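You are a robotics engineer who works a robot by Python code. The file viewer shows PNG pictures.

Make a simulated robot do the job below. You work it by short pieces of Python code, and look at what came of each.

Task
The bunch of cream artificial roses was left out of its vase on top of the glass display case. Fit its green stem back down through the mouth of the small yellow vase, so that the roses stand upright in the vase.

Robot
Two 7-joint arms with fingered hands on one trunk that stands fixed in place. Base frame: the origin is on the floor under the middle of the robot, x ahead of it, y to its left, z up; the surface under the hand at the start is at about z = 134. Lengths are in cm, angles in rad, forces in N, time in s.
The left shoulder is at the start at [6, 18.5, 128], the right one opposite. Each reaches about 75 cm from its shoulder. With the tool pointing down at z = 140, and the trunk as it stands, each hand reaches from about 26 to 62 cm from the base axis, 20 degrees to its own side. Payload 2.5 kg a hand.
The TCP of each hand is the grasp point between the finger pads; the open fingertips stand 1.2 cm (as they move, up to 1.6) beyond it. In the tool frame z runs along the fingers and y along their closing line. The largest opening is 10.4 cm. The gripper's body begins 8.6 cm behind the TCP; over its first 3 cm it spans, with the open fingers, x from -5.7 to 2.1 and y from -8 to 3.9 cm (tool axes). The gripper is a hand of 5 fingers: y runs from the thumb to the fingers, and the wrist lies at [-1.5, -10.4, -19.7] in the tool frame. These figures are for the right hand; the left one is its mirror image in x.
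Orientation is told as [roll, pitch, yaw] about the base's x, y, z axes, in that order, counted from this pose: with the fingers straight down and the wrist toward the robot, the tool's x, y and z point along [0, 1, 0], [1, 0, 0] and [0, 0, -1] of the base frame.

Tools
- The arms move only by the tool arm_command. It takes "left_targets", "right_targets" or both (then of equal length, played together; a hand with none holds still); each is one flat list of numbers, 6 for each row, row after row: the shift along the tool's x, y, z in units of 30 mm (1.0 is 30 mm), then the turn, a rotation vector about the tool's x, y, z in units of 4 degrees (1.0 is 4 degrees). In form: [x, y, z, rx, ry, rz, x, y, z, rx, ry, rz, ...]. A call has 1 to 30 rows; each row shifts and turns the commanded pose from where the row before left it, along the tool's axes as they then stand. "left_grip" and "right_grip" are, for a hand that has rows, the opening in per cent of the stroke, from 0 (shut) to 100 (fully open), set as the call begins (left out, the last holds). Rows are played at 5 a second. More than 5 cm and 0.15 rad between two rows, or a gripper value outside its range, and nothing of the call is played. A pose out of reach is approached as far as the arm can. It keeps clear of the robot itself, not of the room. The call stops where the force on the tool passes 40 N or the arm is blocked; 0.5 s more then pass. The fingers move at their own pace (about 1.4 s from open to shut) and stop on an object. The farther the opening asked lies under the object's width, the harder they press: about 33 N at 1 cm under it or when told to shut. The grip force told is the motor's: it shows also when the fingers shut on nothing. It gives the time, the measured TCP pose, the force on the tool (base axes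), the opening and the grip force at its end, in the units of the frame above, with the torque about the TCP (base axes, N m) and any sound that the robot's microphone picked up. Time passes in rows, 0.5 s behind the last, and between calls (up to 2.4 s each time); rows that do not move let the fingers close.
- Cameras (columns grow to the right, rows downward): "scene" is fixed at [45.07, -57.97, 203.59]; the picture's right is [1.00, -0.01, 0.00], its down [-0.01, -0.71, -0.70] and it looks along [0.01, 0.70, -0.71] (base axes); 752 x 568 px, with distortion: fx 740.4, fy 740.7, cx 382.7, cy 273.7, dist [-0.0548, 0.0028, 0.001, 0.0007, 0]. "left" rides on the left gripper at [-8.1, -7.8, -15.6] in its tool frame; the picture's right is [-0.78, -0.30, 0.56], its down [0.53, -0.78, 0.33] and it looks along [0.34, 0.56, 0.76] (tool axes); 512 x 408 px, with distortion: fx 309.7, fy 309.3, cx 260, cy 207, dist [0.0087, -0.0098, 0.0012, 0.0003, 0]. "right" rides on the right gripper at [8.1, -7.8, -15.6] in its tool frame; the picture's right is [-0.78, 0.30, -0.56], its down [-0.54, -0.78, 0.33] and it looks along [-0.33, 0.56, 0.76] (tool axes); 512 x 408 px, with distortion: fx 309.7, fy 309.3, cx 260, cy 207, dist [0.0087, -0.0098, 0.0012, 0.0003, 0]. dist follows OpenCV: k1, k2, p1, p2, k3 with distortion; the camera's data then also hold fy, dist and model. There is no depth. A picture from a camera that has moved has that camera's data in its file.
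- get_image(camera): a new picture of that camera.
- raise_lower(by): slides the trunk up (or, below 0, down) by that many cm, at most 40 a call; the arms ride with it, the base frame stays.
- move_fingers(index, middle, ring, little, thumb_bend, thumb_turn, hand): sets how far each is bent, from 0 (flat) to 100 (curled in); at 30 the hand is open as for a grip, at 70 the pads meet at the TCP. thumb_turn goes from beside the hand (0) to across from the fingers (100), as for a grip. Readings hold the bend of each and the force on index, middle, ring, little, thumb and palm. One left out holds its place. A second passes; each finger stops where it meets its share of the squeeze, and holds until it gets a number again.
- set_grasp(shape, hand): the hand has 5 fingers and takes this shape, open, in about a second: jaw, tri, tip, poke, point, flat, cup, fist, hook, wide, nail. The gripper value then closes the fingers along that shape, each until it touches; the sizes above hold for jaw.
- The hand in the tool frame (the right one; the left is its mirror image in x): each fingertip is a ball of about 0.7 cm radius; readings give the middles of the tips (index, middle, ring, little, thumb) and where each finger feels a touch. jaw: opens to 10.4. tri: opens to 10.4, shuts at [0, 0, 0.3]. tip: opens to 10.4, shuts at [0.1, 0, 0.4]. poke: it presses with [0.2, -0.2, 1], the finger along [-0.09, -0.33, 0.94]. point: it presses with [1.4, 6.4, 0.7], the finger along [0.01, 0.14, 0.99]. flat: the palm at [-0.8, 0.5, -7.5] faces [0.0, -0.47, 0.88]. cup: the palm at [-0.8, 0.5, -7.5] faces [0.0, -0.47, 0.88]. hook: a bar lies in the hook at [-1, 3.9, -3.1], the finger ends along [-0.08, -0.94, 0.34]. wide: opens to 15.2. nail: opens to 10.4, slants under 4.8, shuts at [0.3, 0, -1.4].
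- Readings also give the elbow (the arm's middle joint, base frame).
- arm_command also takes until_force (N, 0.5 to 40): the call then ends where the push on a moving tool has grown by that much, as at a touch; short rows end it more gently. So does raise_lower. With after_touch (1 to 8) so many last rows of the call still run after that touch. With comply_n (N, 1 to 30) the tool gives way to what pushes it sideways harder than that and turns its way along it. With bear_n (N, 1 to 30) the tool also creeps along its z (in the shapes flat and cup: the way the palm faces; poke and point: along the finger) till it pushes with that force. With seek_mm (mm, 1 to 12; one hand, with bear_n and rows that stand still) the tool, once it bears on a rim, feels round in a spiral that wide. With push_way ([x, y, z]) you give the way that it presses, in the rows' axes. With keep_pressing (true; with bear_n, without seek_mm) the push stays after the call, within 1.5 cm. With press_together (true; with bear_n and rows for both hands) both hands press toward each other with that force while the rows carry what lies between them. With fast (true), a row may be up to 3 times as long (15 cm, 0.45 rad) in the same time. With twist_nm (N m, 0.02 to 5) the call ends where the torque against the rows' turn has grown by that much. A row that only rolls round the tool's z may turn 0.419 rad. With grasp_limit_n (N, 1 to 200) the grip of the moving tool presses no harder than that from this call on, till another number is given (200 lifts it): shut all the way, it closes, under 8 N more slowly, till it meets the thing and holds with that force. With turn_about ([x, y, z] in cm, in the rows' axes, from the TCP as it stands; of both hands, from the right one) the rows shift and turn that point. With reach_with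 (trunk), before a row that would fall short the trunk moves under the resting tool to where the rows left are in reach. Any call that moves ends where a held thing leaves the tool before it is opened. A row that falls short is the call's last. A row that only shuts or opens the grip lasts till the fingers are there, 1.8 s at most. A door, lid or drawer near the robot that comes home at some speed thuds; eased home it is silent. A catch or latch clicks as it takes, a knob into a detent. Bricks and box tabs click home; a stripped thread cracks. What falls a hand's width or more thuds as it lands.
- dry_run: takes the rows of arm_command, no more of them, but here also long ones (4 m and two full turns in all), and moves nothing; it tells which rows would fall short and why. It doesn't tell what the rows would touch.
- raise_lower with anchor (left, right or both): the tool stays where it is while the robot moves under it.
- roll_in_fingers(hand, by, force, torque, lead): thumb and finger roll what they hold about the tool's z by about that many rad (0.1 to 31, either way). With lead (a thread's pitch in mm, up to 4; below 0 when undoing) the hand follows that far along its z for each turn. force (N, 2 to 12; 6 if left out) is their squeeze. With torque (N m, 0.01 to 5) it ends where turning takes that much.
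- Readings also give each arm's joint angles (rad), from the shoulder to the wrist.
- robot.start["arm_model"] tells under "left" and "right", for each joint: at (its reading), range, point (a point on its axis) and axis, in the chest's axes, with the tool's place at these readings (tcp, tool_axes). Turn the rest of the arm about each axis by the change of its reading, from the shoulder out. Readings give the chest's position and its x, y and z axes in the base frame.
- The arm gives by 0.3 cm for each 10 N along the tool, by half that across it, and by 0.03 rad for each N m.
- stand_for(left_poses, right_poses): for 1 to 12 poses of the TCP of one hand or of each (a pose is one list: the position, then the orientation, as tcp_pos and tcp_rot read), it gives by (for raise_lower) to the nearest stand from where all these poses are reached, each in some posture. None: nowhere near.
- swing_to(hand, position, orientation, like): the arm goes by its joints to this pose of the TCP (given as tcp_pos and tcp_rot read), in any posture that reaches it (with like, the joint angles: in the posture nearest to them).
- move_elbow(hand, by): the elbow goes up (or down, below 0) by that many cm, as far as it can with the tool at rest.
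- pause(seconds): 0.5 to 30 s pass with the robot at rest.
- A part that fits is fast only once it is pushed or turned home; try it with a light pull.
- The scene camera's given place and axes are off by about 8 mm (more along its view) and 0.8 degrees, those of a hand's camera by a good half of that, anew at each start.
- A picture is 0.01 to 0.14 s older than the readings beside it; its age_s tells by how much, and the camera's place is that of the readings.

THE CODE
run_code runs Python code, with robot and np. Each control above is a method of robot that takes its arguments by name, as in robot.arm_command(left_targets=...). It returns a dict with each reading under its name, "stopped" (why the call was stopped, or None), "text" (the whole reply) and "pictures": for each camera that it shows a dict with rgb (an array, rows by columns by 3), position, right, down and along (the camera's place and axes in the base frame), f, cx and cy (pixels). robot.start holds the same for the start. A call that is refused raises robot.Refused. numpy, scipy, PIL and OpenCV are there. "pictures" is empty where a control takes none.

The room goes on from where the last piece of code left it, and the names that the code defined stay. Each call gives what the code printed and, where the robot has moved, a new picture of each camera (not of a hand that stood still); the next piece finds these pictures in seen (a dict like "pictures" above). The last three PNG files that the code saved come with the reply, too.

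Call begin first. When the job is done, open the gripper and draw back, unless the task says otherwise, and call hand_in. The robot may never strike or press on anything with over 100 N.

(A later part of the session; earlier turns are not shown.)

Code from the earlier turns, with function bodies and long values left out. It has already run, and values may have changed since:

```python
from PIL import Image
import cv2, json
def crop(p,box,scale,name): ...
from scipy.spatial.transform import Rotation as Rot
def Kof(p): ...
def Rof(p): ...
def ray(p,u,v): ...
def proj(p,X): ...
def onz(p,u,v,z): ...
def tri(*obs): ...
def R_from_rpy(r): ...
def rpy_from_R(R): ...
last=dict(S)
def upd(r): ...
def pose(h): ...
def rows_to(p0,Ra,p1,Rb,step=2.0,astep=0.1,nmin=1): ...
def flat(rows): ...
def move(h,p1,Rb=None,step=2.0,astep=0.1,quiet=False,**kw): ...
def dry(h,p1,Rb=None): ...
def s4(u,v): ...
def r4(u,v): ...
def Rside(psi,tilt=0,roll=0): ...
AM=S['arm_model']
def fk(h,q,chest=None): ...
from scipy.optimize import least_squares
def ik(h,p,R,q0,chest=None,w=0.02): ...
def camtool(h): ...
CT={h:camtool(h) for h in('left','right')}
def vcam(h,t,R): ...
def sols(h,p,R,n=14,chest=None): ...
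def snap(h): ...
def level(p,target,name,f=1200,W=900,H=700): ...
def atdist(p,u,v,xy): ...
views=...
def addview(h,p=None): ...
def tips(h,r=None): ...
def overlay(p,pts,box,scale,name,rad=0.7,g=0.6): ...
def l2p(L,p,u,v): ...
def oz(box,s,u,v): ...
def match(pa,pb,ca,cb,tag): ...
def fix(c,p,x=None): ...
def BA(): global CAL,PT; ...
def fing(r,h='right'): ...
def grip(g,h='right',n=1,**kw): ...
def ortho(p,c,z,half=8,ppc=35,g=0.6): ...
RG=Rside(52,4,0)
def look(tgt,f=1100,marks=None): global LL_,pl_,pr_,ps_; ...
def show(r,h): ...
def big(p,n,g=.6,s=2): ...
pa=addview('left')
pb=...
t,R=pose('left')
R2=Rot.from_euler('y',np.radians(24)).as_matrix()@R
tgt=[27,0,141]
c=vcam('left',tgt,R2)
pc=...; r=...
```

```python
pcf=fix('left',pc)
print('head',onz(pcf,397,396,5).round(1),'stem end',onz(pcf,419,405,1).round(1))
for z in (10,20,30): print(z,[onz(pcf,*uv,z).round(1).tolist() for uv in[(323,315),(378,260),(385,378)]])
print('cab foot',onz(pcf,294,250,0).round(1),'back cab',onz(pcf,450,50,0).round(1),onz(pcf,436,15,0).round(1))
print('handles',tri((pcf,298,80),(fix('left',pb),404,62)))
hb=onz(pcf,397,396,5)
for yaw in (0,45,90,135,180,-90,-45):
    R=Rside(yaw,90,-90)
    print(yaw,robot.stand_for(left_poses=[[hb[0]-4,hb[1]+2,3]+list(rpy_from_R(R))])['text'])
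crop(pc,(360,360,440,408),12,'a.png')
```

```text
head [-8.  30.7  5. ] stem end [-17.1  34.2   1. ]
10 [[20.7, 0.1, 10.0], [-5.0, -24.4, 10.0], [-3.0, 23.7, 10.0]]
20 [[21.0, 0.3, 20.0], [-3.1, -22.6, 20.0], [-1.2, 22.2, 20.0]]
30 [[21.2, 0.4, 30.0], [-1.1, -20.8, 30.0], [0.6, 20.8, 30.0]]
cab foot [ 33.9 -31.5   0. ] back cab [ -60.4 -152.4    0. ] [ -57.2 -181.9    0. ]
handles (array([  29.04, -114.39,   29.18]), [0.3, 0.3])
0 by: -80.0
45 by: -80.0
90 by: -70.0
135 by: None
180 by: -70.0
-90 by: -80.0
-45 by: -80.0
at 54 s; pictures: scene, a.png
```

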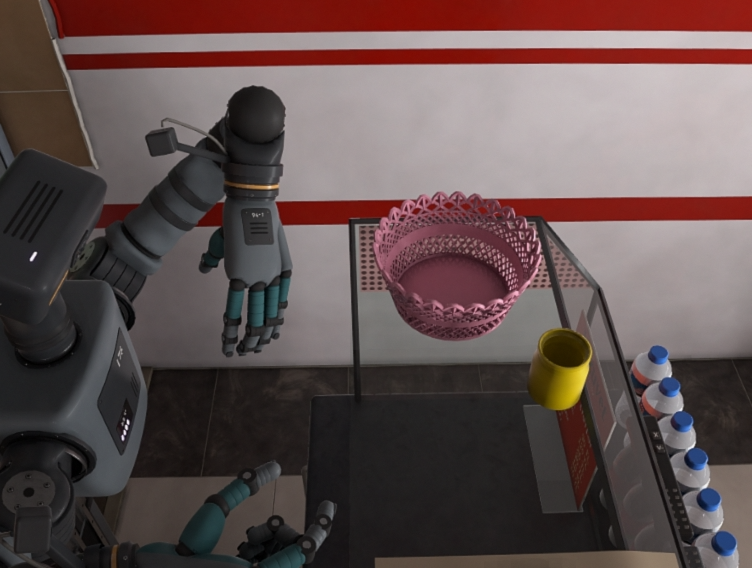

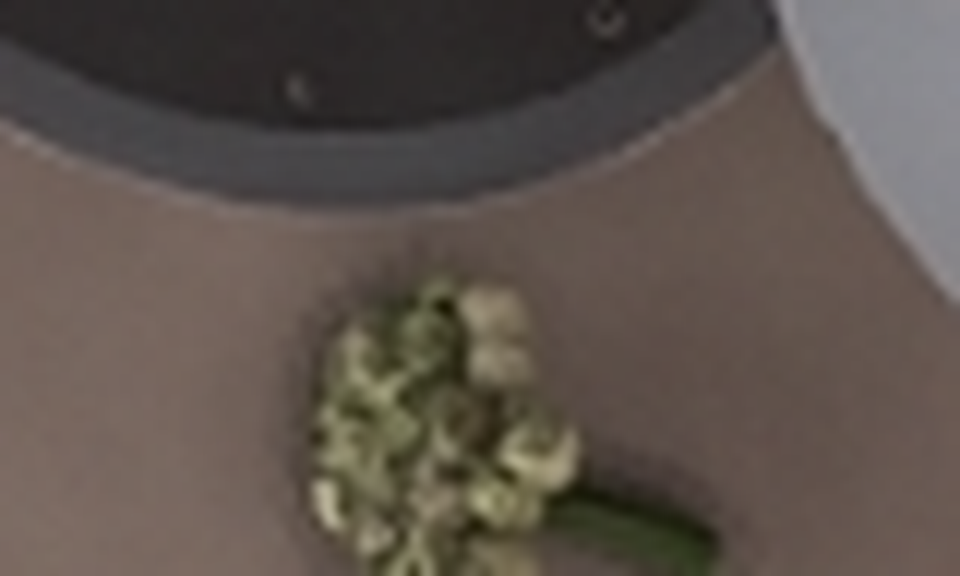

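```python
def Rfloor(hd,inc,extra=0):
    hd=np.radians(hd);inc=np.radians(inc);h=np.array([np.cos(hd),np.sin(hd),0])
    a=h*np.cos(inc)+np.array([0,0,np.sin(inc)]);z=h*np.sin(inc)-np.array([0,0,np.cos(inc)]);x=-a
    return np.array([x,np.cross(z,x),z]).T@Rot.from_euler('x',np.radians(extra)).as_matrix()
RF=Rfloor(-21,28);print(rpy_from_R(RF))
low=np.array(last['chest position'])-[0,0,83]
o=sols('left',[-15,33.5,2],RF,24,chest=low)
print(robot.stand_for(left_poses=[[-15,33.5,2]+list(rpy_from_R(RF)),[-17,35,14]+list(rpy_from_R(RF))])['text'])
r=dry('right',[23,-42,151],Rside(20,0,0))
q,e=ik('right',np.array([23,-42,151.]),Rside(20,0,0),np.array(last['right_joint angles']));print(q.round(2),e,fk('right',q)[2].round())
```

```text
[-0.48869219  0.          1.20427718]
[-1.15  0.79 -1.18  1.28 -1.41 -1.62 -2.38] margin 0.0 [[-12.0, 36.0, 36.0], [-29.0, 28.0, 19.0]]
[-1.15  0.79 -1.18  1.28 -1.41 -1.62 -2.38] margin 0.0 [[-12.0, 36.0, 36.0], [-29.0, 28.0, 19.0]]
[-1.04 -0.4   1.36  1.28  2.06 -1.15 -1.16] margin 0.0 [[-16.0, 10.0, 32.0], [-29.0, 28.0, 19.0]]
[-1.04 -0.4   1.36  1.28 -1.08  1.15  1.98] margin 0.0 [[-16.0, 10.0, 32.0], [-29.0, 28.0, 19.0]]
[-0.88  0.82 -1.64  1.28  2.    1.81  0.82] margin 0.2 [[-9.0, 37.0, 33.0], [-29.0, 28.0, 19.0]]
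[-0.8  -0.4   1.78  1.28 -1.42  1.37  2.06] margin 0.0 [[-13.0, 10.0, 28.0], [-29.0, 28.0, 19.0]]
[-0.8  -0.4   1.78  1.28  1.73 -1.37 -1.08] margin 0.0 [[-13.0, 10.0, 28.0], [-29.0, 28.0, 19.0]]
[-0.57  0.75 -2.18  1.28 -0.77 -2.01 -2.17] margin 0.0 [[-6.0, 36.0, 28.0], [-29.0, 28.0, 19.0]]
[-0.57  0.75 -2.18  1.28 -0.77 -2.01 -2.17] margin 0.0 [[-6.0, 36.0, 28.0], [-29.0, 28.0, 19.0]]
[-0.57  0.75 -2.18  1.28 -0.77 -2.01 -2.17] margin 0.0 [[-6.0, 36.0, 28.0], [-29.0, 28.0, 19.0]]
[2.11 2.32 1.76 1.28 1.85 1.7  0.78] margin 0.24 [[-11.0, 37.0, 35.0], [-29.0, 28.0, 19.0]]
[ 2.29  2.32  1.46  1.28 -1.11 -1.83 -2.31] margin 0.18 [[-9.0, 37.0, 32.0], [-29.0, 28.0, 19.0]]
[2.51 2.37 1.07 1.28 2.29 1.97 0.93] margin 0.04 [[-7.0, 36.0, 29.0], [-29.0, 28.0, 19.0]]
by: -80.0
every row is in reach
right fingertips at the last pose, as now bent (base frame): [[24.3, -44.7, 151.0], [18.4, -43.2, 150.1], [17.4, -43.2, 148.5], [16.8, -43.3, 147.4], [22.1, -39.0, 151.0]]
[ 1.63  2.43 -0.53  2.08  1.92 -0.93  1.78] 1.2939071766371506e-05 [[  6. -13. 128.]
 [  6. -19. 128.]
 [ -0. -24. 128.]
 [-14. -37. 129.]
 [-10. -39. 136.]
 [  1. -39. 150.]
 [  6. -41. 149.]]
at 54 s; pictures: scene
```

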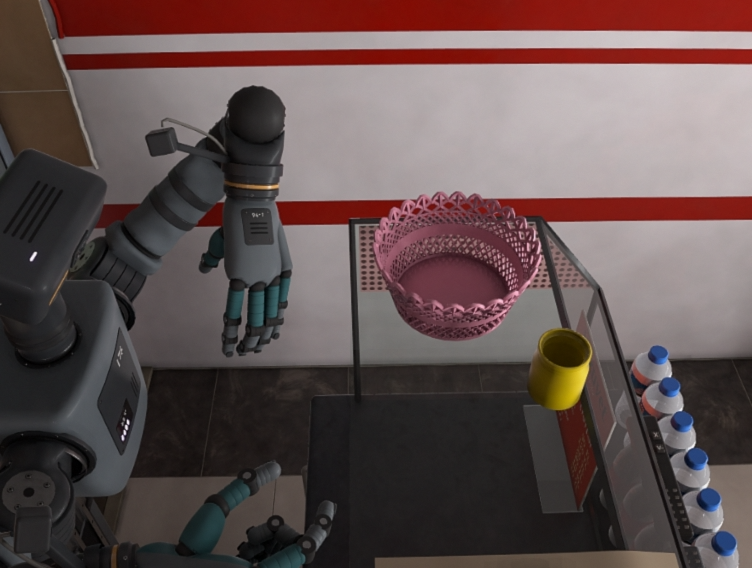

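```python
lo,hi=np.array(AM['left']['range']).T
def ikm(h,p,R,q0,chest=None):
    lo,hi=np.array(AM[h]['range']).T
    def f(q):
        a,B,_=fk(h,q,chest);m=np.minimum(q-lo,hi-q)
        return np.r_[5*(a-p),100*Rot.from_matrix(R.T@B).as_rotvec(),np.maximum(0,0.7-m)**2*2,0.01*(q-q0)]
    s=least_squares(f,np.clip(q0,lo+.01,hi-.01),bounds=(lo,hi));q=s.x;return q,np.linalg.norm(f(q)[:6])/5,np.minimum(q-lo,hi-q).min()
for inc in (28,18):
  for ex in (-15,0,15):
    for q0 in ([-0.88,0.82,-1.64,1.28,2,1.81,.82],[-0.88,0.82,-1.64,1.28,-1.14,-1.81,-2.32],[2.11,2.32,1.76,1.28,1.85,1.7,.78]):
        q,e,m=ikm('left',np.array([-15,33.5,2]),Rfloor(-21,inc,ex),np.array(q0),low)
        print(inc,ex,q.round(2),round(e,2),round(m,2),fk('left',q,low)[2][[3,5]].round().tolist())
r=move('right',[24,-40,153],Rside(25,0,0))
r=move('left',[27,12,141],Rside(-35,90,-90))
r=dry('left',[20,42,128],Rside(20,90,-90))
```

```text
28 -15 [-0.98  0.66 -1.38  1.18  2.01  1.88  0.74] 0.0 0.13 [[-12.0, 33.0, 32.0], [-29.0, 23.0, 16.0]]
28 -15 [-0.98  0.66 -1.38  1.18 -1.13 -1.88 -2.41] 0.0 0.13 [[-12.0, 33.0, 32.0], [-29.0, 23.0, 16.0]]
28 -15 [2.05 2.51 1.98 1.18 1.86 1.79 0.7 ] 0.01 0.05 [[-14.0, 33.0, 34.0], [-29.0, 23.0, 16.0]]
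28 0 [-0.88  0.82 -1.63  1.28  2.    1.81  0.82] 0.0 0.2 [[-9.0, 37.0, 33.0], [-29.0, 28.0, 19.0]]
28 0 [-0.88  0.82 -1.63  1.28 -1.14 -1.81 -2.32] 0.0 0.2 [[-9.0, 37.0, 33.0], [-29.0, 28.0, 19.0]]
28 0 [2.02 2.34 1.92 1.28 1.76 1.64 0.77] 0.0 0.22 [[-12.0, 36.0, 36.0], [-29.0, 28.0, 19.0]]
28 15 [-0.77  0.96 -1.84  1.31  1.9   1.69  0.93] 0.0 0.32 [[-6.0, 39.0, 33.0], [-28.0, 33.0, 21.0]]
28 15 [-0.77  0.96 -1.84  1.31 -1.24 -1.69 -2.21] 0.0 0.32 [[-6.0, 39.0, 33.0], [-28.0, 33.0, 21.0]]
28 15 [2.05 2.18 1.81 1.31 1.66 1.5  0.89] 0.0 0.38 [[-9.0, 39.0, 37.0], [-28.0, 33.0, 21.0]]
18 -15 [-0.96  0.74 -1.41  1.38  2.11  1.89  0.52] 0.0 0.12 [[-11.0, 35.0, 33.0], [-26.0, 22.0, 17.0]]
18 -15 [-0.95  0.74 -1.43  1.38 -1.02 -1.89 -2.61] 0.0 0.11 [[-11.0, 35.0, 32.0], [-26.0, 22.0, 17.0]]
18 -15 [2.01 2.45 2.01 1.38 1.93 1.76 0.46] 0.0 0.12 [[-13.0, 34.0, 35.0], [-26.0, 22.0, 17.0]]
18 0 [-0.84  0.92 -1.68  1.5   2.11  1.78  0.63] 0.0 0.23 [[-7.0, 39.0, 33.0], [-26.0, 26.0, 20.0]]
18 0 [-0.83  0.92 -1.69  1.5  -1.03 -1.78 -2.51] 0.0 0.23 [[-7.0, 39.0, 33.0], [-26.0, 26.0, 20.0]]
18 0 [1.98 2.25 1.94 1.5  1.88 1.58 0.54] 0.0 0.32 [[-10.0, 38.0, 37.0], [-26.0, 26.0, 20.0]]
18 15 [-0.69  1.07 -1.91  1.55  2.01  1.61  0.75] 0.0 0.4 [[-4.0, 41.0, 34.0], [-24.0, 32.0, 22.0]]
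18 15 [-0.69  1.07 -1.91  1.55 -1.13 -1.61 -2.39] 0.0 0.4 [[-4.0, 41.0, 34.0], [-24.0, 32.0, 22.0]]
18 15 [2.06 2.06 1.78 1.55 1.82 1.42 0.69] 0.0 0.5 [[-6.0, 41.0, 38.0], [-24.0, 32.0, 22.0]]
t 56.6 stop None heard None | {'tcp_pos': [24.02, -40.03, 153.0], 'tcp_rot': [1.569, -0.003, -1.133], 'contact_force': [0.1, -0.8, 0.2], 'gripper_width': 4.66, 'joint angles': [1.559, 2.342, -0.424, 2.016, 1.974, -0.984, 1.77], 'elbow': [-12.35, -38.24, 130.03]}
t 58.6 stop None heard None | {'tcp_pos': [26.94, 11.85, 141.14], 'tcp_rot': [-0.005, 0.002, -0.603], 'contact_force': [0.0, -0.3, 0.9], 'gripper_width': 10.37, 'joint angles': [2.475, 0.864, -1.194, 1.827, -0.979, 1.785, -2.456], 'elbow': [17.19, 37.79, 143.61]}
left hand would fall short: row 5, 6, 7, 8, 9 (row 5: joint 1, 6 at its end (1 is at the shoulder); short by 0.9 cm and 0.035 rad; another posture of the arm reaches the last pose; with reach_with the robot looks for a place from which the rows are in reach)
left fingertips at the last pose, as now bent (base frame): [[25.8, 43.5, 127.7], [25.3, 45.1, 127.7], [24.8, 46.8, 128.1], [24.0, 48.1, 130.0], [14.5, 40.1, 127.8]]
at 59 s; pictures: scene, right, left
```

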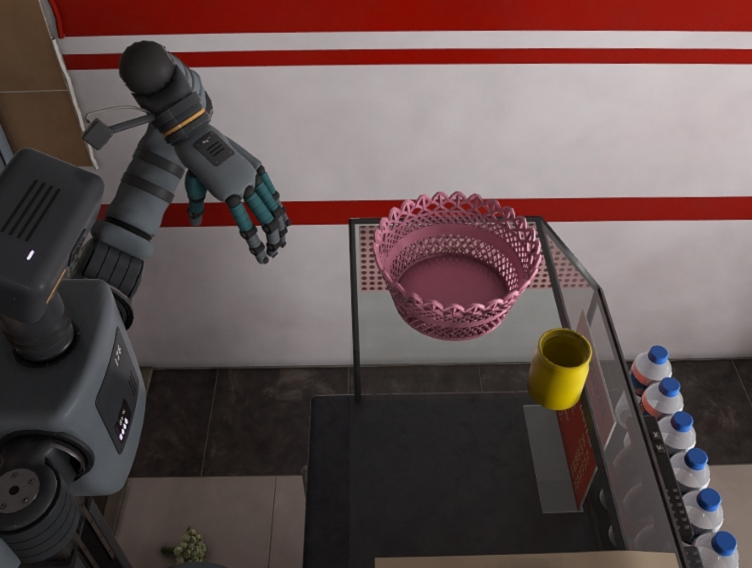

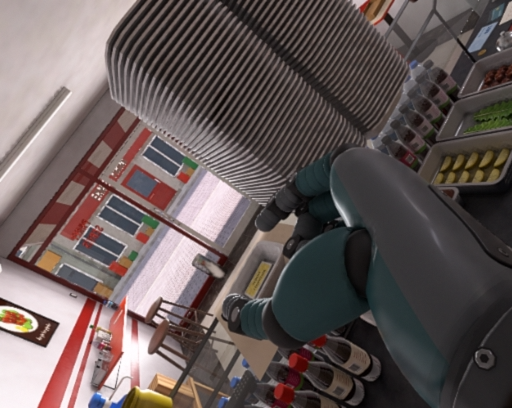

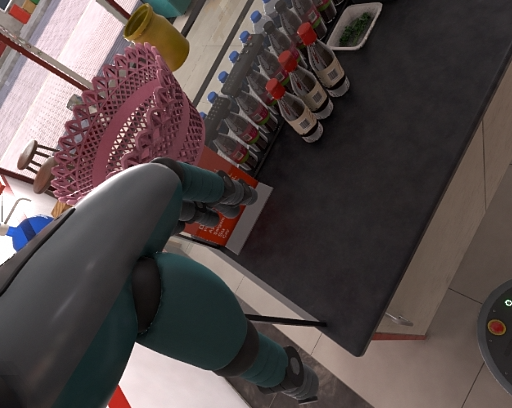

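```python
sn=fix('scene',seen['scene']);print('head',tri((sn,190,547),(pcf,397,396)),'stem end',tri((sn,163,551),(pcf,419,405)))
qc=np.array(last['left_joint angles'])
def path(qs,h='left',n=6):
    for a,b in zip(qs[:-1],qs[1:]):
        for s in np.linspace(0,1,n+1)[1:]:
            q=np.array(a)+(np.array(b)-np.array(a))*s;t,R,P=fk(h,q)
            print(q.round(2),'tcp',t.round().tolist(),'elb',P[3].round().tolist(),'wr',P[5].round().tolist(),'cam',(t+R@CT[h][0]).round().tolist())
        print()
qh,e,m=ikm('left',np.array([-12,40,105.]),Rfloor(-21,15,10),np.array([2.06,2.06,1.78,1.55,1.82,1.42,0.69]));print(qh,e,m)
path([qc,qh],n=10)
qh2,e,m=ikm('left',np.array([-12,40,105.]),Rfloor(-21,15,10),np.array([-0.69,1.07,-1.91,1.55,-1.13,-1.61,-2.39]));print(qh2,e,m)
path([qc,qh2],n=10)
```

```text
head (array([-4.8 , 28.33, 18.42]), [0.37, 0.37]) stem end (array([-15.67,  33.42,   5.25]), [0.33, 0.33])
[1.15704811 1.61662347 2.11056766 1.979547   1.75898445 1.95820095
 0.83633399] 0.0038850205275804913 0.048929046075158134
[ 2.34  0.94 -0.86  1.84 -0.71  1.8  -2.13] tcp [18.0, 11.0, 143.0] elb [17.0, 39.0, 141.0] wr [15.0, 24.0, 161.0] cam [10.0, 14.0, 161.0]
[ 2.21  1.01 -0.53  1.86 -0.43  1.82 -1.8 ] tcp [9.0, 14.0, 145.0] elb [17.0, 41.0, 139.0] wr [10.0, 30.0, 161.0] cam [6.0, 20.0, 163.0]
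[ 2.08  1.09 -0.2   1.87 -0.16  1.84 -1.47] tcp [1.0, 18.0, 144.0] elb [16.0, 42.0, 136.0] wr [6.0, 35.0, 158.0] cam [2.0, 26.0, 162.0]
[ 1.95  1.17  0.13  1.89  0.12  1.85 -1.14] tcp [-6.0, 23.0, 141.0] elb [15.0, 43.0, 134.0] wr [1.0, 39.0, 155.0] cam [-3.0, 30.0, 159.0]
[ 1.82  1.24  0.46  1.9   0.39  1.87 -0.81] tcp [-11.0, 26.0, 135.0] elb [13.0, 44.0, 132.0] wr [-4.0, 42.0, 150.0] cam [-7.0, 32.0, 153.0]
[ 1.68  1.32  0.79  1.92  0.66  1.89 -0.48] tcp [-15.0, 29.0, 128.0] elb [11.0, 45.0, 130.0] wr [-9.0, 43.0, 145.0] cam [-10.0, 32.0, 147.0]
[ 1.55  1.39  1.12  1.93  0.94  1.91 -0.15] tcp [-16.0, 31.0, 121.0] elb [9.0, 45.0, 129.0] wr [-14.0, 42.0, 140.0] cam [-12.0, 32.0, 140.0]
[1.42 1.47 1.45 1.95 1.21 1.92 0.18] tcp [-16.0, 33.0, 114.0] elb [7.0, 45.0, 128.0] wr [-18.0, 41.0, 135.0] cam [-13.0, 31.0, 133.0]
[1.29 1.54 1.78 1.96 1.49 1.94 0.51] tcp [-14.0, 36.0, 108.0] elb [5.0, 45.0, 128.0] wr [-20.0, 38.0, 130.0] cam [-12.0, 32.0, 127.0]
[1.16 1.62 2.11 1.98 1.76 1.96 0.84] tcp [-12.0, 40.0, 105.0] elb [3.0, 45.0, 128.0] wr [-21.0, 36.0, 125.0] cam [-11.0, 34.0, 123.0]

[-0.87879275  1.5245345  -2.170348    1.98057739 -1.34773993 -2.00713
 -2.29384235] 0.021948353078889767 4.440892098500626e-16
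[ 2.14  0.93 -1.29  1.84 -1.02  1.41 -2.44] tcp [34.0, 7.0, 135.0] elb [20.0, 39.0, 138.0] wr [30.0, 21.0, 153.0] cam [27.0, 11.0, 153.0]
[ 1.8   1.   -1.39  1.86 -1.05  1.03 -2.42] tcp [40.0, 5.0, 127.0] elb [22.0, 40.0, 132.0] wr [38.0, 22.0, 141.0] cam [36.0, 12.0, 144.0]
[ 1.47  1.06 -1.49  1.87 -1.09  0.65 -2.41] tcp [44.0, 5.0, 116.0] elb [21.0, 41.0, 127.0] wr [40.0, 24.0, 127.0] cam [41.0, 15.0, 132.0]
[ 1.13  1.13 -1.58  1.89 -1.13  0.27 -2.39] tcp [43.0, 7.0, 104.0] elb [18.0, 42.0, 122.0] wr [36.0, 26.0, 114.0] cam [40.0, 18.0, 120.0]
[ 0.8   1.19 -1.68  1.9  -1.16 -0.11 -2.37] tcp [38.0, 11.0, 93.0] elb [14.0, 43.0, 120.0] wr [27.0, 28.0, 104.0] cam [34.0, 22.0, 109.0]
[ 0.46  1.26 -1.78  1.92 -1.2  -0.49 -2.36] tcp [28.0, 17.0, 85.0] elb [10.0, 44.0, 119.0] wr [15.0, 30.0, 98.0] cam [24.0, 25.0, 102.0]
[ 0.13  1.33 -1.88  1.93 -1.24 -0.87 -2.34] tcp [15.0, 23.0, 82.0] elb [6.0, 44.0, 120.0] wr [2.0, 32.0, 98.0] cam [12.0, 28.0, 100.0]
[-0.21  1.39 -1.98  1.95 -1.27 -1.25 -2.33] tcp [2.0, 30.0, 85.0] elb [4.0, 45.0, 122.0] wr [-10.0, 33.0, 103.0] cam [0.0, 31.0, 104.0]
[-0.54  1.46 -2.07  1.97 -1.31 -1.63 -2.31] tcp [-8.0, 36.0, 93.0] elb [3.0, 45.0, 125.0] wr [-18.0, 35.0, 113.0] cam [-7.0, 33.0, 112.0]
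[-0.88  1.52 -2.17  1.98 -1.35 -2.01 -2.29] tcp [-12.0, 40.0, 105.0] elb [3.0, 45.0, 127.0] wr [-21.0, 36.0, 125.0] cam [-11.0, 34.0, 123.0]
at 59 s; pictures: none, as the robot has not moved
```

```python
W=[qc,[2.2,1.3,-1.3,1.4,-1.0,1.2,-2.42],[1.4,1.35,-1.5,1.3,-1.1,0.5,-2.4],[0.55,1.3,-1.7,1.3,-1.15,-0.4,-2.35],[-0.1,1.2,-1.8,1.3,-1.2,-1.1,-2.3]]
path(W,n=3)
```

```text
[ 2.38  1.01 -1.23  1.68 -0.99  1.59 -2.44] tcp [32.0, 13.0, 145.0] elb [16.0, 40.0, 140.0] wr [24.0, 27.0, 161.0] cam [21.0, 16.0, 160.0]
[ 2.29  1.15 -1.26  1.54 -0.99  1.4  -2.43] tcp [38.0, 18.0, 147.0] elb [15.0, 42.0, 137.0] wr [27.0, 35.0, 158.0] cam [27.0, 25.0, 162.0]
[ 2.2   1.3  -1.3   1.4  -1.    1.2  -2.42] tcp [44.0, 28.0, 149.0] elb [13.0, 44.0, 134.0] wr [29.0, 44.0, 154.0] cam [31.0, 36.0, 161.0]

[ 1.93  1.32 -1.37  1.37 -1.03  0.97 -2.41] tcp [52.0, 31.0, 139.0] elb [14.0, 44.0, 132.0] wr [35.0, 45.0, 145.0] cam [40.0, 38.0, 152.0]
[ 1.67  1.33 -1.43  1.33 -1.07  0.73 -2.41] tcp [56.0, 35.0, 127.0] elb [14.0, 44.0, 129.0] wr [39.0, 46.0, 135.0] cam [45.0, 40.0, 141.0]
[ 1.4   1.35 -1.5   1.3  -1.1   0.5  -2.4 ] tcp [57.0, 40.0, 114.0] elb [14.0, 44.0, 127.0] wr [39.0, 48.0, 124.0] cam [47.0, 43.0, 130.0]

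[ 1.12  1.33 -1.57  1.3  -1.12  0.2  -2.38] tcp [54.0, 42.0, 101.0] elb [13.0, 44.0, 125.0] wr [36.0, 47.0, 114.0] cam [45.0, 43.0, 118.0]
[ 0.83  1.32 -1.63  1.3  -1.13 -0.1  -2.37] tcp [47.0, 44.0, 90.0] elb [12.0, 44.0, 122.0] wr [30.0, 47.0, 104.0] cam [39.0, 43.0, 107.0]
[ 0.55  1.3  -1.7   1.3  -1.15 -0.4  -2.35] tcp [37.0, 45.0, 81.0] elb [10.0, 44.0, 120.0] wr [21.0, 46.0, 97.0] cam [31.0, 42.0, 99.0]

[ 0.33  1.27 -1.73  1.3  -1.17 -0.63 -2.33] tcp [29.0, 45.0, 77.0] elb [9.0, 44.0, 119.0] wr [13.0, 45.0, 93.0] cam [23.0, 41.0, 95.0]
[ 0.12  1.23 -1.77  1.3  -1.18 -0.87 -2.32] tcp [20.0, 44.0, 75.0] elb [7.0, 43.0, 117.0] wr [5.0, 44.0, 92.0] cam [15.0, 40.0, 93.0]
[-0.1  1.2 -1.8  1.3 -1.2 -1.1 -2.3] tcp [11.0, 44.0, 76.0] elb [4.0, 43.0, 117.0] wr [-4.0, 43.0, 92.0] cam [6.0, 39.0, 93.0]
at 59 s; pictures: none, as the robot has not moved
```

```python
W=[qc,[2.45,1.45,-1.2,1.6,-1.0,1.45,-2.44],[2.0,1.45,-1.35,1.25,-1.0,1.0,-2.42],[1.4,1.4,-1.5,1.25,-1.1,0.5,-2.4],[0.55,1.35,-1.7,1.3,-1.15,-0.4,-2.35],[-0.1,1.2,-1.8,1.3,-1.2,-1.1,-2.3]]
path(W[:3],n=3)
def swing(h,q):
    t,R,_=fk(h,np.array(q))
    r=upd(robot.swing_to(hand=h,position=[float(x) for x in t],orientation=[float(x) for x in rpy_from_R(R)],like=[float(x) for x in q]));show(r,h);return r
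for q in W[1:3]:
    r=swing('left',q)
    if r['stopped']: break
```

```text
[ 2.47  1.06 -1.2   1.75 -0.99  1.67 -2.45] tcp [29.0, 15.0, 145.0] elb [14.0, 41.0, 140.0] wr [19.0, 27.0, 161.0] cam [17.0, 17.0, 160.0]
[ 2.46  1.25 -1.2   1.68 -0.99  1.56 -2.45] tcp [30.0, 21.0, 148.0] elb [12.0, 44.0, 136.0] wr [19.0, 35.0, 160.0] cam [18.0, 25.0, 162.0]
[ 2.45  1.45 -1.2   1.6  -1.    1.45 -2.44] tcp [31.0, 28.0, 151.0] elb [8.0, 45.0, 133.0] wr [16.0, 43.0, 157.0] cam [17.0, 34.0, 162.0]

[ 2.3   1.45 -1.25  1.48 -1.    1.3  -2.43] tcp [38.0, 31.0, 150.0] elb [9.0, 45.0, 132.0] wr [22.0, 46.0, 154.0] cam [24.0, 38.0, 161.0]
[ 2.15  1.45 -1.3   1.37 -1.    1.15 -2.43] tcp [44.0, 35.0, 147.0] elb [10.0, 45.0, 131.0] wr [27.0, 49.0, 150.0] cam [30.0, 42.0, 158.0]
[ 2.    1.45 -1.35  1.25 -1.    1.   -2.42] tcp [49.0, 41.0, 142.0] elb [10.0, 45.0, 131.0] wr [30.0, 52.0, 145.0] cam [35.0, 47.0, 153.0]

Traceback (most recent call last):
  File "code34", line 8, in <module>
    r=swing('left',q)
  File "code34", line 6, in swing
    r=upd(robot.swing_to(hand=h,position=[float(x) for x in t],orientation=[float(x) for x in rpy_from_R(R)],like=[float(x) for x in q]));show(r,h);return r
          ~~~~~~~~~~~~~~^^^^^^^^^^^^^^^^^^^^^^^^^^^^^^^^^^^^^^^^^^^^^^^^^^^^^^^^^^^^^^^^^^^^^^^^^^^^^^^^^^^^^^^^^^^^^^^^^^^^^^^^^^^^^^^^
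Refused: it found no way there; nothing moved
at 59 s; pictures: scene
```

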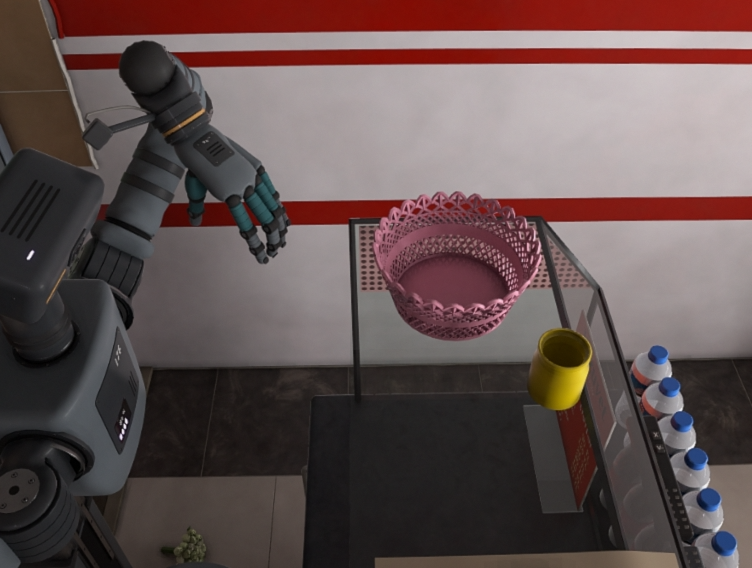

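```python
def goq(h,q,**kw):
    t,R,_=fk(h,np.array(q));r=dry(h,t,R)
    if 'every row' in r['text']: return move(h,t,R,**kw)
for q in W[1:4]:
    r=goq('left',q,step=2.5)
    if r is None or r['stopped']: break
```

```text
every row is in reach
left fingertips at the last pose, as now bent (base frame): [[36.4, 27.3, 153.4], [37.1, 28.4, 152.2], [37.6, 29.8, 151.3], [37.2, 32.2, 151.3], [26.0, 27.6, 148.0]]
t 61.2 stop None heard None | {'tcp_pos': [31.21, 28.04, 150.71], 'tcp_rot': [-0.85, -0.444, 0.013], 'contact_force': [0.4, 0.3, -0.9], 'gripper_width': 10.37, 'joint angles': [2.32, 1.438, -1.035, 1.592, -1.014, 1.484, -2.433], 'elbow': [9.52, 45.27, 132.58]}
every row is in reach
left fingertips at the last pose, as now bent (base frame): [[54.1, 43.2, 143.0], [54.1, 43.7, 141.4], [53.9, 44.6, 139.9], [52.6, 46.4, 139.0], [43.9, 37.7, 141.4]]
t 64.3 stop None heard None | {'tcp_pos': [49.05, 40.68, 141.85], 'tcp_rot': [-1.274, -0.09, 0.521], 'contact_force': [-0.3, 0.2, -0.8], 'gripper_width': 10.37, 'joint angles': [1.918, 1.457, -1.25, 1.267, -1.021, 1.005, -2.403], 'elbow': [10.38, 44.98, 130.31]}
every row is in reach
left fingertips at the last pose, as now bent (base frame): [[60.1, 48.7, 113.4], [59.5, 49.2, 111.9], [58.5, 50.1, 110.7], [56.6, 51.6, 110.6], [51.6, 40.7, 114.4]]
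t 67.2 stop None heard None | {'tcp_pos': [55.78, 45.07, 113.82], 'tcp_rot': [-0.99, 0.117, 0.782], 'contact_force': [0.2, 0.5, 0.2], 'gripper_width': 10.37, 'joint angles': [1.405, 1.415, -1.51, 1.265, -1.079, 0.487, -2.416], 'elbow': [12.25, 45.04, 127.29]}
at 67 s; pictures: scene, left
```

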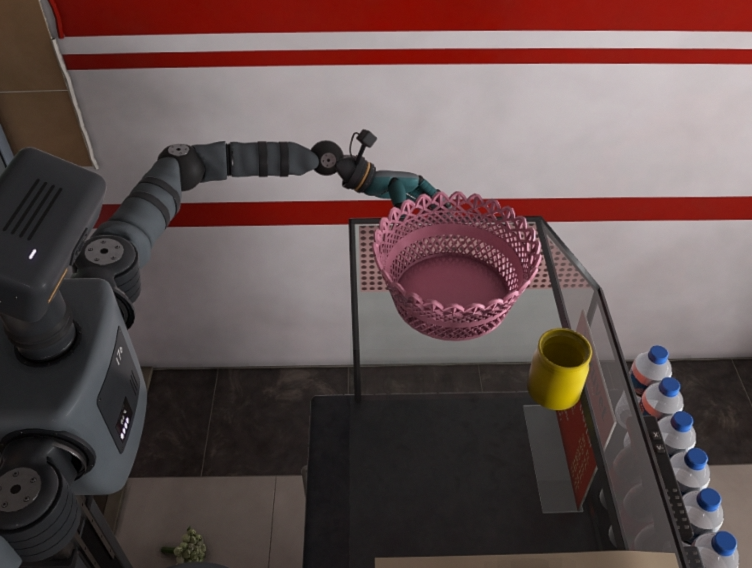

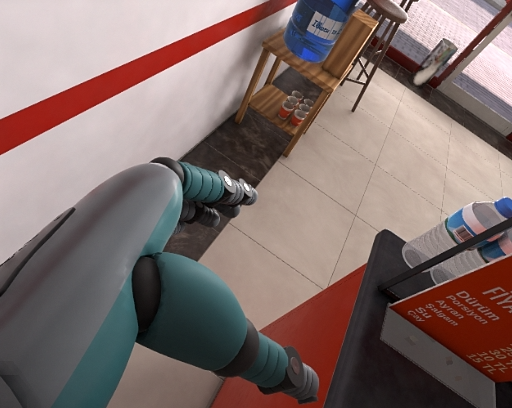

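```python
W2=[[0.95,1.38,-1.6,1.28,-1.12,0.03,-2.38],[0.55,1.35,-1.7,1.3,-1.15,-0.4,-2.35],[0.2,1.28,-1.75,1.3,-1.18,-0.78,-2.32],[-0.1,1.2,-1.8,1.3,-1.2,-1.1,-2.3]]
for q in W2:
    r=goq('left',q,step=2.5)
    if r is None or r['stopped']: break
```

```text
every row is in reach
left fingertips at the last pose, as now bent (base frame): [[52.8, 51.6, 94.4], [51.9, 52.3, 93.2], [50.7, 53.1, 92.2], [48.6, 54.4, 92.5], [45.4, 42.6, 95.4]]
t 69.7 stop None heard None | {'tcp_pos': [48.83, 47.27, 94.89], 'tcp_rot': [-0.79, 0.121, 0.931], 'contact_force': [-0.2, -0.5, 0.1], 'gripper_width': 10.37, 'joint angles': [1.038, 1.396, -1.709, 1.302, -1.114, 0.019, -2.37], 'elbow': [11.47, 44.77, 124.39]}
every row is in reach
left fingertips at the last pose, as now bent (base frame): [[40.0, 53.0, 82.2], [39.0, 53.7, 81.1], [37.7, 54.7, 80.4], [35.6, 55.8, 81.0], [33.0, 43.6, 82.7]]
t 72.3 stop None heard None | {'tcp_pos': [36.28, 48.52, 82.23], 'tcp_rot': [-0.647, 0.067, 0.979], 'contact_force': [-0.3, 0.0, -0.2], 'gripper_width': 10.37, 'joint angles': [0.62, 1.339, -1.806, 1.279, -1.194, -0.433, -2.272], 'elbow': [10.42, 44.32, 121.4]}
every row is in reach
left fingertips at the last pose, as now bent (base frame): [[27.4, 51.1, 76.9], [26.3, 51.9, 75.9], [24.9, 53.0, 75.3], [22.9, 54.0, 76.1], [20.2, 41.8, 77.2]]
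t 74.1 stop None heard None | {'tcp_pos': [23.56, 46.57, 77.0], 'tcp_rot': [-0.574, 0.037, 0.96], 'contact_force': [-0.5, 0.2, -0.3], 'gripper_width': 10.37, 'joint angles': [0.312, 1.279, -1.913, 1.309, -1.152, -0.827, -2.3], 'elbow': [8.32, 43.83, 118.97]}
every row is in reach
left fingertips at the last pose, as now bent (base frame): [[15.0, 48.1, 75.3], [13.8, 49.0, 74.4], [12.5, 50.0, 73.8], [10.6, 51.2, 74.7], [7.6, 39.0, 75.9]]
t 75.7 stop None heard None | {'tcp_pos': [10.9, 43.79, 75.94], 'tcp_rot': [-0.539, 0.06, 0.948], 'contact_force': [0.0, -0.4, 0.0], 'gripper_width': 10.37, 'joint angles': [0.021, 1.197, -1.984, 1.311, -1.145, -1.154, -2.274], 'elbow': [5.29, 43.17, 116.29]}
at 76 s; pictures: scene, left
```

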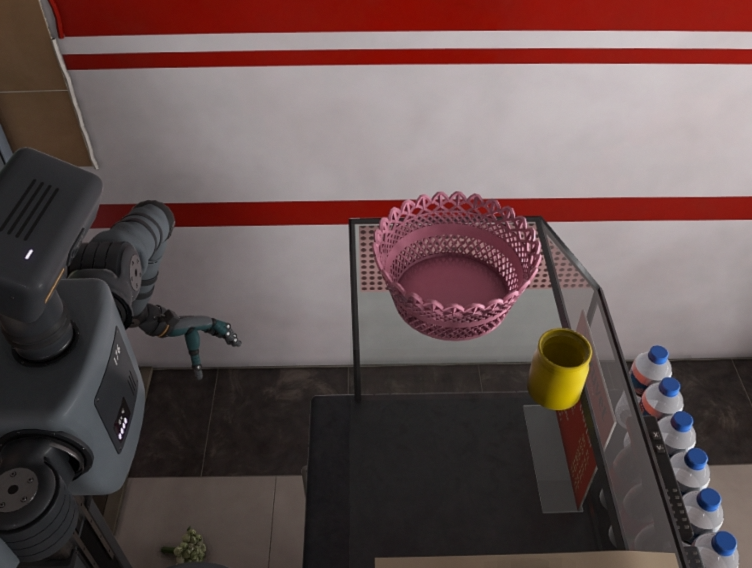

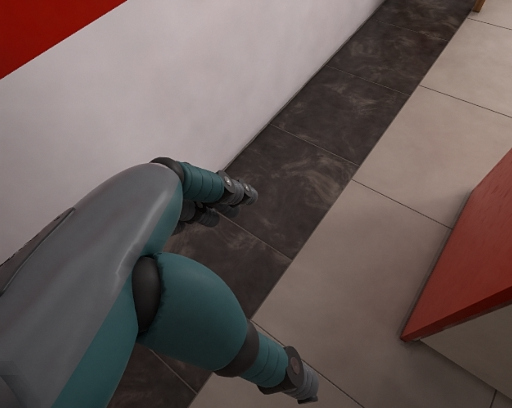

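```python
big(seen['scene'],'b.png',g=.5)
for yaw in (100,140,170):
    tgt,R=[3,50,80],Rside(yaw,85,-90)
    r=dry('left',tgt,R)
    if 'every row' not in r['text']: break
    r=move('left',tgt,R)
    pd=addview('left')
big(pd,'a.png')
```

```text
every row is in reach
left fingertips at the last pose, as now bent (base frame): [[2.8, 56.0, 79.9], [1.1, 55.8, 79.8], [-0.6, 55.6, 80.2], [-2.0, 54.8, 82.1], [4.1, 44.3, 79.0]]
t 78.7 stop None heard None | {'tcp_pos': [3.09, 50.2, 79.67], 'tcp_rot': [0.006, -0.083, 1.739], 'contact_force': [0.8, 0.3, 0.4], 'gripper_width': 10.37, 'joint angles': [0.18, 1.452, -1.847, 1.81, 0.077, -1.07, -2.969], 'elbow': [6.29, 45.21, 123.06]}
every row is in reach
left fingertips at the last pose, as now bent (base frame): [[-1.0, 54.1, 80.3], [-2.2, 52.9, 80.2], [-3.3, 51.6, 80.6], [-3.9, 50.2, 82.5], [7.6, 46.2, 79.4]]
t 81.5 stop None heard None | {'tcp_pos': [3.1, 49.98, 79.96], 'tcp_rot': [-0.002, -0.086, 2.447], 'contact_force': [0.6, -0.4, -0.9], 'gripper_width': 10.37, 'joint angles': [0.661, 1.456, -2.098, 1.712, 0.862, -0.981, -3.009], 'elbow': [8.0, 45.06, 123.93]}
left hand would fall short: row 3, 4 (row 3: joint 3, 7 at its end (1 is at the shoulder); short by 0.1 cm and 0.105 rad; another posture of the arm reaches the last pose; with reach_with the robot looks for a place from which the rows are in reach)
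left fingertips at the last pose, as now bent (base frame): [[-2.6, 51.6, 80.3], [-3.0, 49.9, 80.2], [-3.4, 48.2, 80.6], [-3.2, 46.7, 82.5], [8.7, 48.9, 79.4]]
at 81 s; pictures: scene, left, b.png, a.png
```

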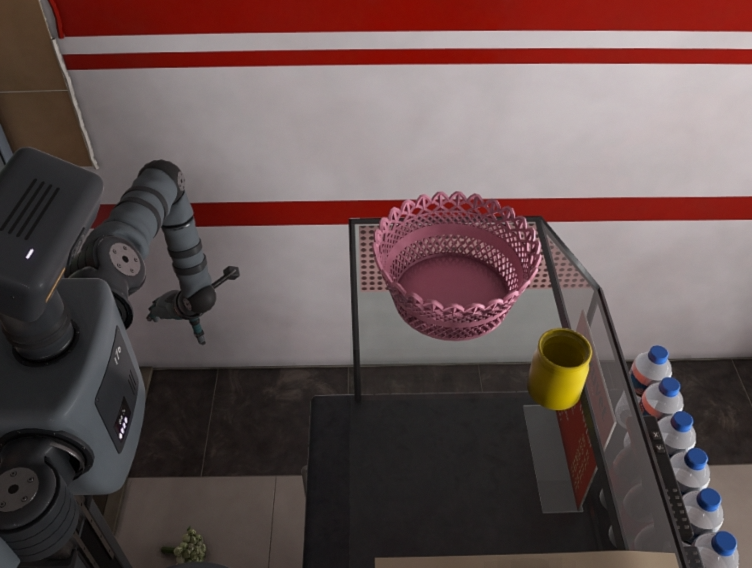

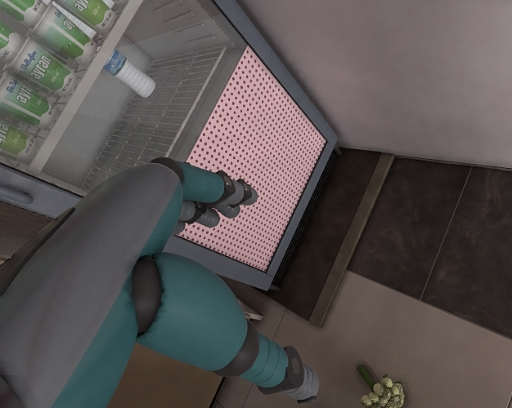

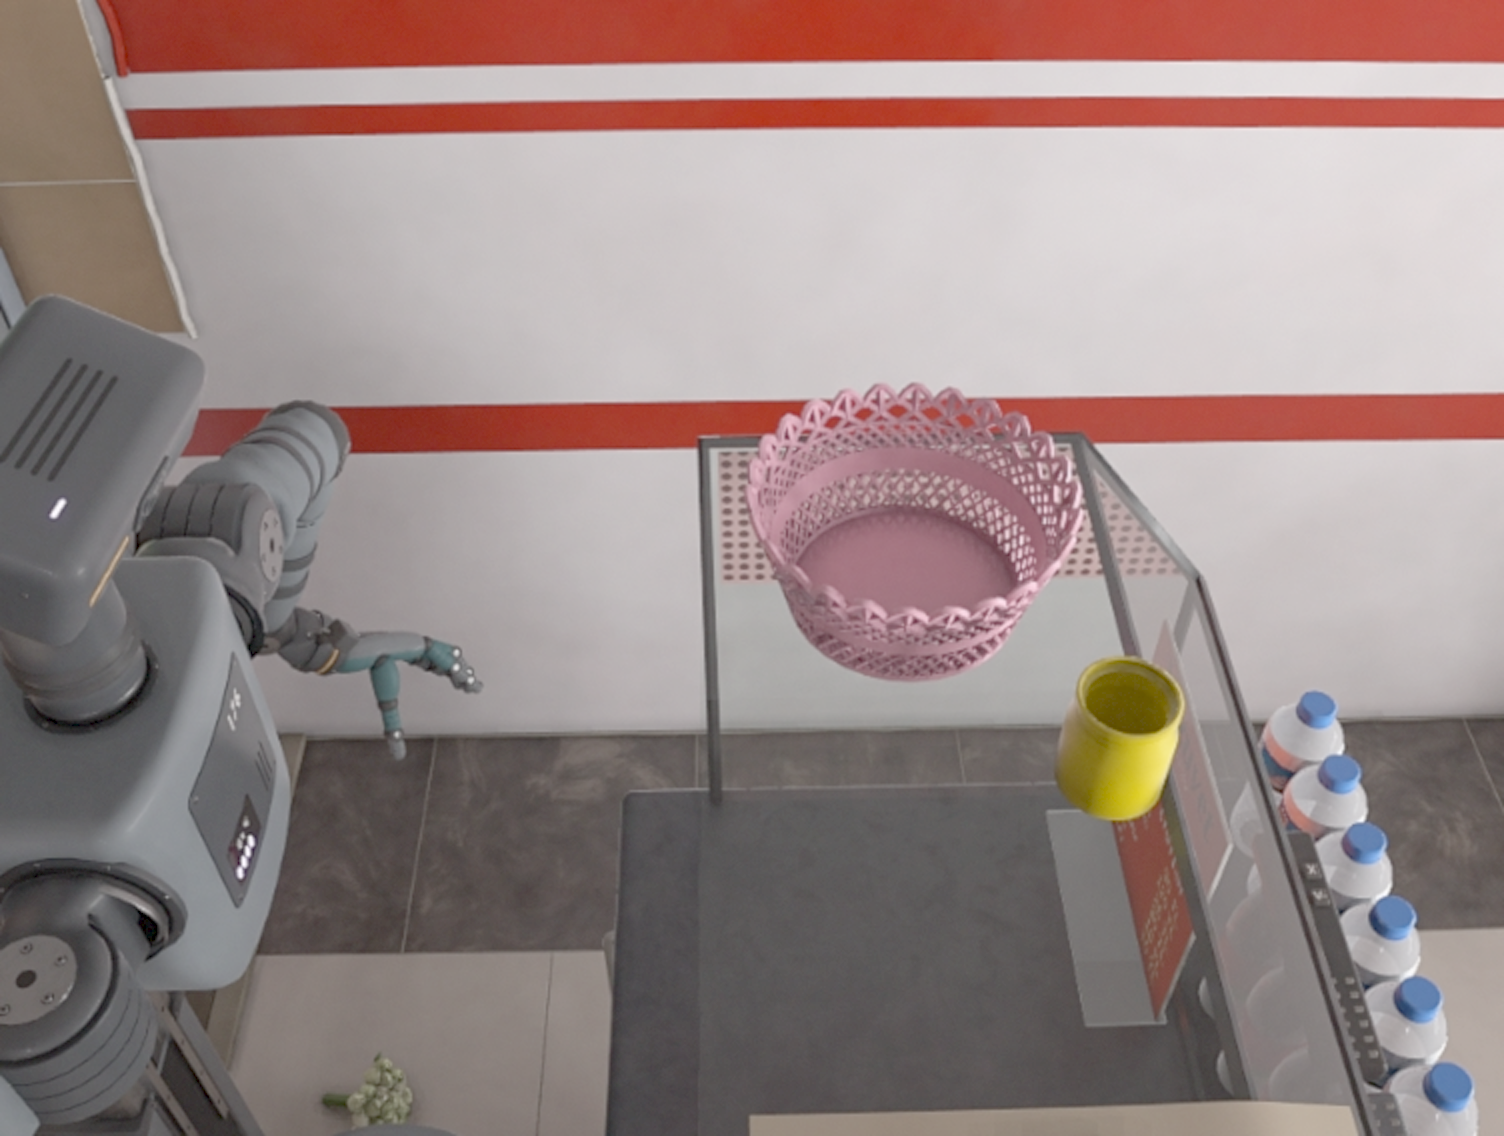

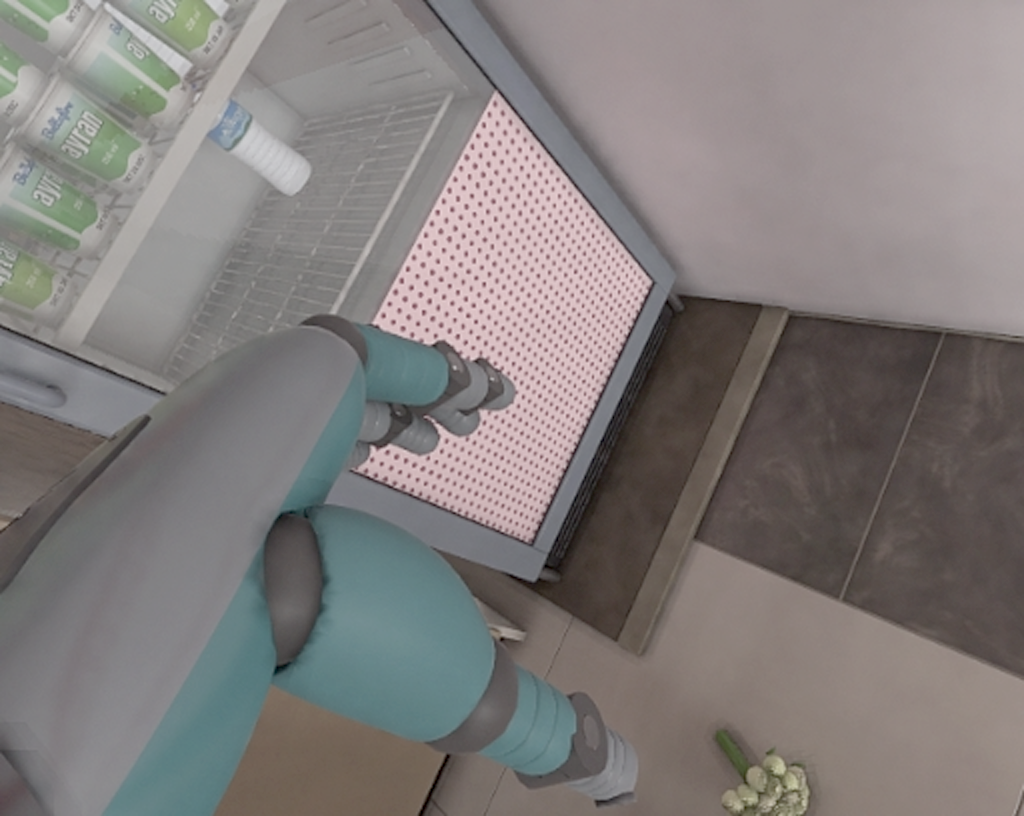

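```python
pdf=fix('left',pd);print(pdf['position'])
for nm,uv in dict(fr1=(275,289),fr2=(340,152),sill=(320,327),box=(224,377),box2=(210,408),w=(262,318)).items(): print(nm,[onz(pdf,*uv,z).round().tolist() for z in(0,15,30)])
print('stem end',tri((pdf,361,367),(sn,163,551)),tri((pdf,361,367),(pcf,419,405)),onz(pdf,361,367,.8))
print('head',tri((pdf,385,396),(sn,190,547)),tri((pdf,385,396),(pcf,397,396)))
pe=views[-2]['p'];big(pe,'a.png')
t,R=pose('left');R2=Rot.from_euler('x',np.radians(-28)).as_matrix()@R
c=vcam('left',[3,46,80],R2);print(proj(c,[[-10,32,3],[-35,30,0],[-35,10,20],[-35,30,40]]))
r=dry('left',[3,46,80],R2)
```

```text
[14.35824533 51.25349431 94.72736286]
fr1 [[-52.0, 42.0, -0.0], [-41.0, 44.0, 15.0], [-31.0, 45.0, 30.0]]
fr2 [[-51.0, 99.0, 0.0], [-40.0, 92.0, 15.0], [-30.0, 84.0, 30.0]]
sill [[-30.0, 39.0, 0.0], [-23.0, 41.0, 15.0], [-16.0, 43.0, 30.0]]
box [[-56.0, 7.0, -0.0], [-45.0, 14.0, 15.0], [-34.0, 21.0, 30.0]]
box2 [[-56.0, -4.0, 0.0], [-45.0, 5.0, 15.0], [-34.0, 13.0, 30.0]]
w [[-52.0, 31.0, 0.0], [-41.0, 34.0, 15.0], [-31.0, 38.0, 30.0]]
stem end (array([-15.8 ,  35.46,   0.56]), [0.92, 0.92]) (array([-17.17,  34.93,  -3.4 ]), [1.06, 1.06]) [-14.7636364   35.54215342   0.8       ]
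head (array([-6.5 , 33.74,  6.82]), [0.98, 0.98]) (array([-8.54, 32.02, -2.41]), [0.93, 0.93])
[[425.3801323  239.83934723]
 [348.33279951 221.50931435]
 [302.52604551 290.99835297]
 [263.58297786 237.06674238]]
left hand would fall short: row 1, 2, 3, 4 (row 1: joint 7 at its end (1 is at the shoulder); short by 0.8 cm and 0.105 rad; another posture of the arm reaches the last pose; with reach_with the robot looks for a place from which the rows are in reach)
left fingertips at the last pose, as now bent (base frame): [[-1.1, 49.7, 78.3], [-2.3, 48.6, 78.8], [-3.4, 47.7, 79.7], [-4.0, 47.3, 82.1], [7.5, 42.3, 81.2]]
at 81 s; pictures: scene, a.png
```

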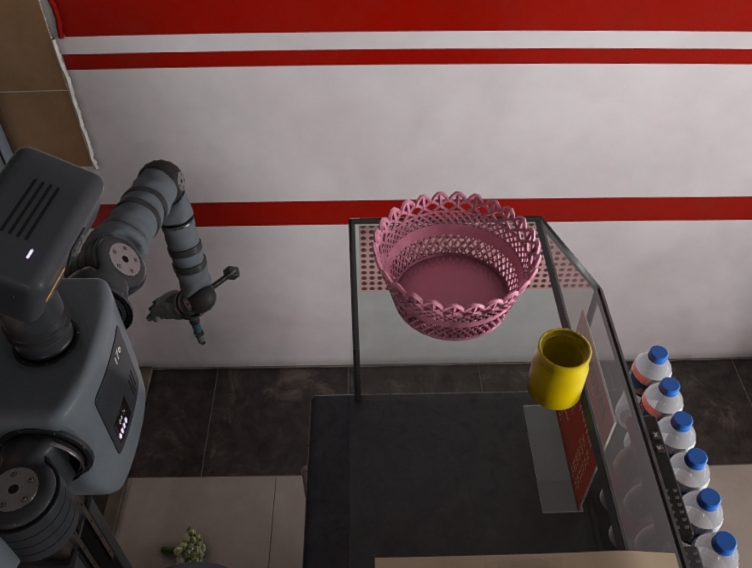

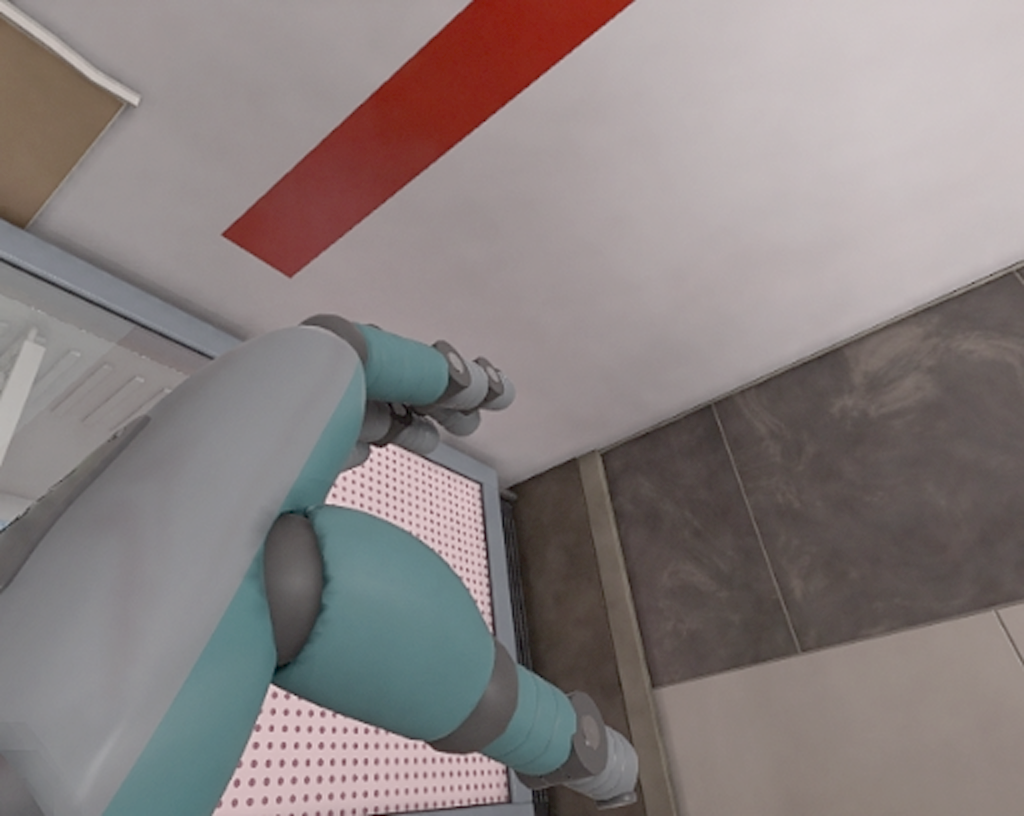

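```python
r=dry('right',[20,-39,158],Rside(25,-22,0))
if 'every row' in r['text']: r=move('right',[20,-39,158],Rside(25,-22,0))
r=upd(robot.raise_lower(by=-25));show(r,'left');show(r,'right');print(r['chest position'],r['chest axes'])
pf=addview('left')
```

```text
every row is in reach
right fingertips at the last pose, as now bent (base frame): [[21.8, -41.8, 158.0], [16.4, -40.5, 155.3], [16.0, -40.3, 153.5], [15.9, -40.3, 152.2], [19.1, -36.3, 158.0]]
t 83.4 stop None heard None | {'tcp_pos': [20.33, -39.29, 157.93], 'tcp_rot': [1.951, 0.004, -1.133], 'contact_force': [0.1, -0.5, -0.2], 'gripper_width': 4.66, 'joint angles': [1.805, 2.293, -0.492, 2.14, 1.749, -0.857, 2.147], 'elbow': [-11.19, -39.11, 126.2]}
t 87.4 stop None heard None | {'tcp_pos': [3.09, 49.92, 55.01], 'tcp_rot': [-0.002, -0.086, 2.445], 'contact_force': [0.7, -0.1, -0.6], 'gripper_width': 10.37, 'joint angles': [0.737, 1.461, -2.176, 1.723, 0.862, -0.979, -3.005], 'elbow': [8.14, 45.2, 98.75]}
t 87.4 stop None heard None | {'tcp_pos': [20.34, -39.51, 132.95], 'tcp_rot': [1.949, 0.002, -1.133], 'contact_force': [-0.4, 0.0, 0.4], 'gripper_width': 4.66, 'joint angles': [1.778, 2.283, -0.464, 2.122, 1.751, -0.862, 2.15], 'elbow': [-11.11, -39.51, 101.12]}
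[-0.06, 0.04, 103.0] [[1.0, 0.0, 0.0], [0.0, 1.0, -0.0003], [0.0, 0.0003, 1.0]]
at 87 s; pictures: scene, right, left
```

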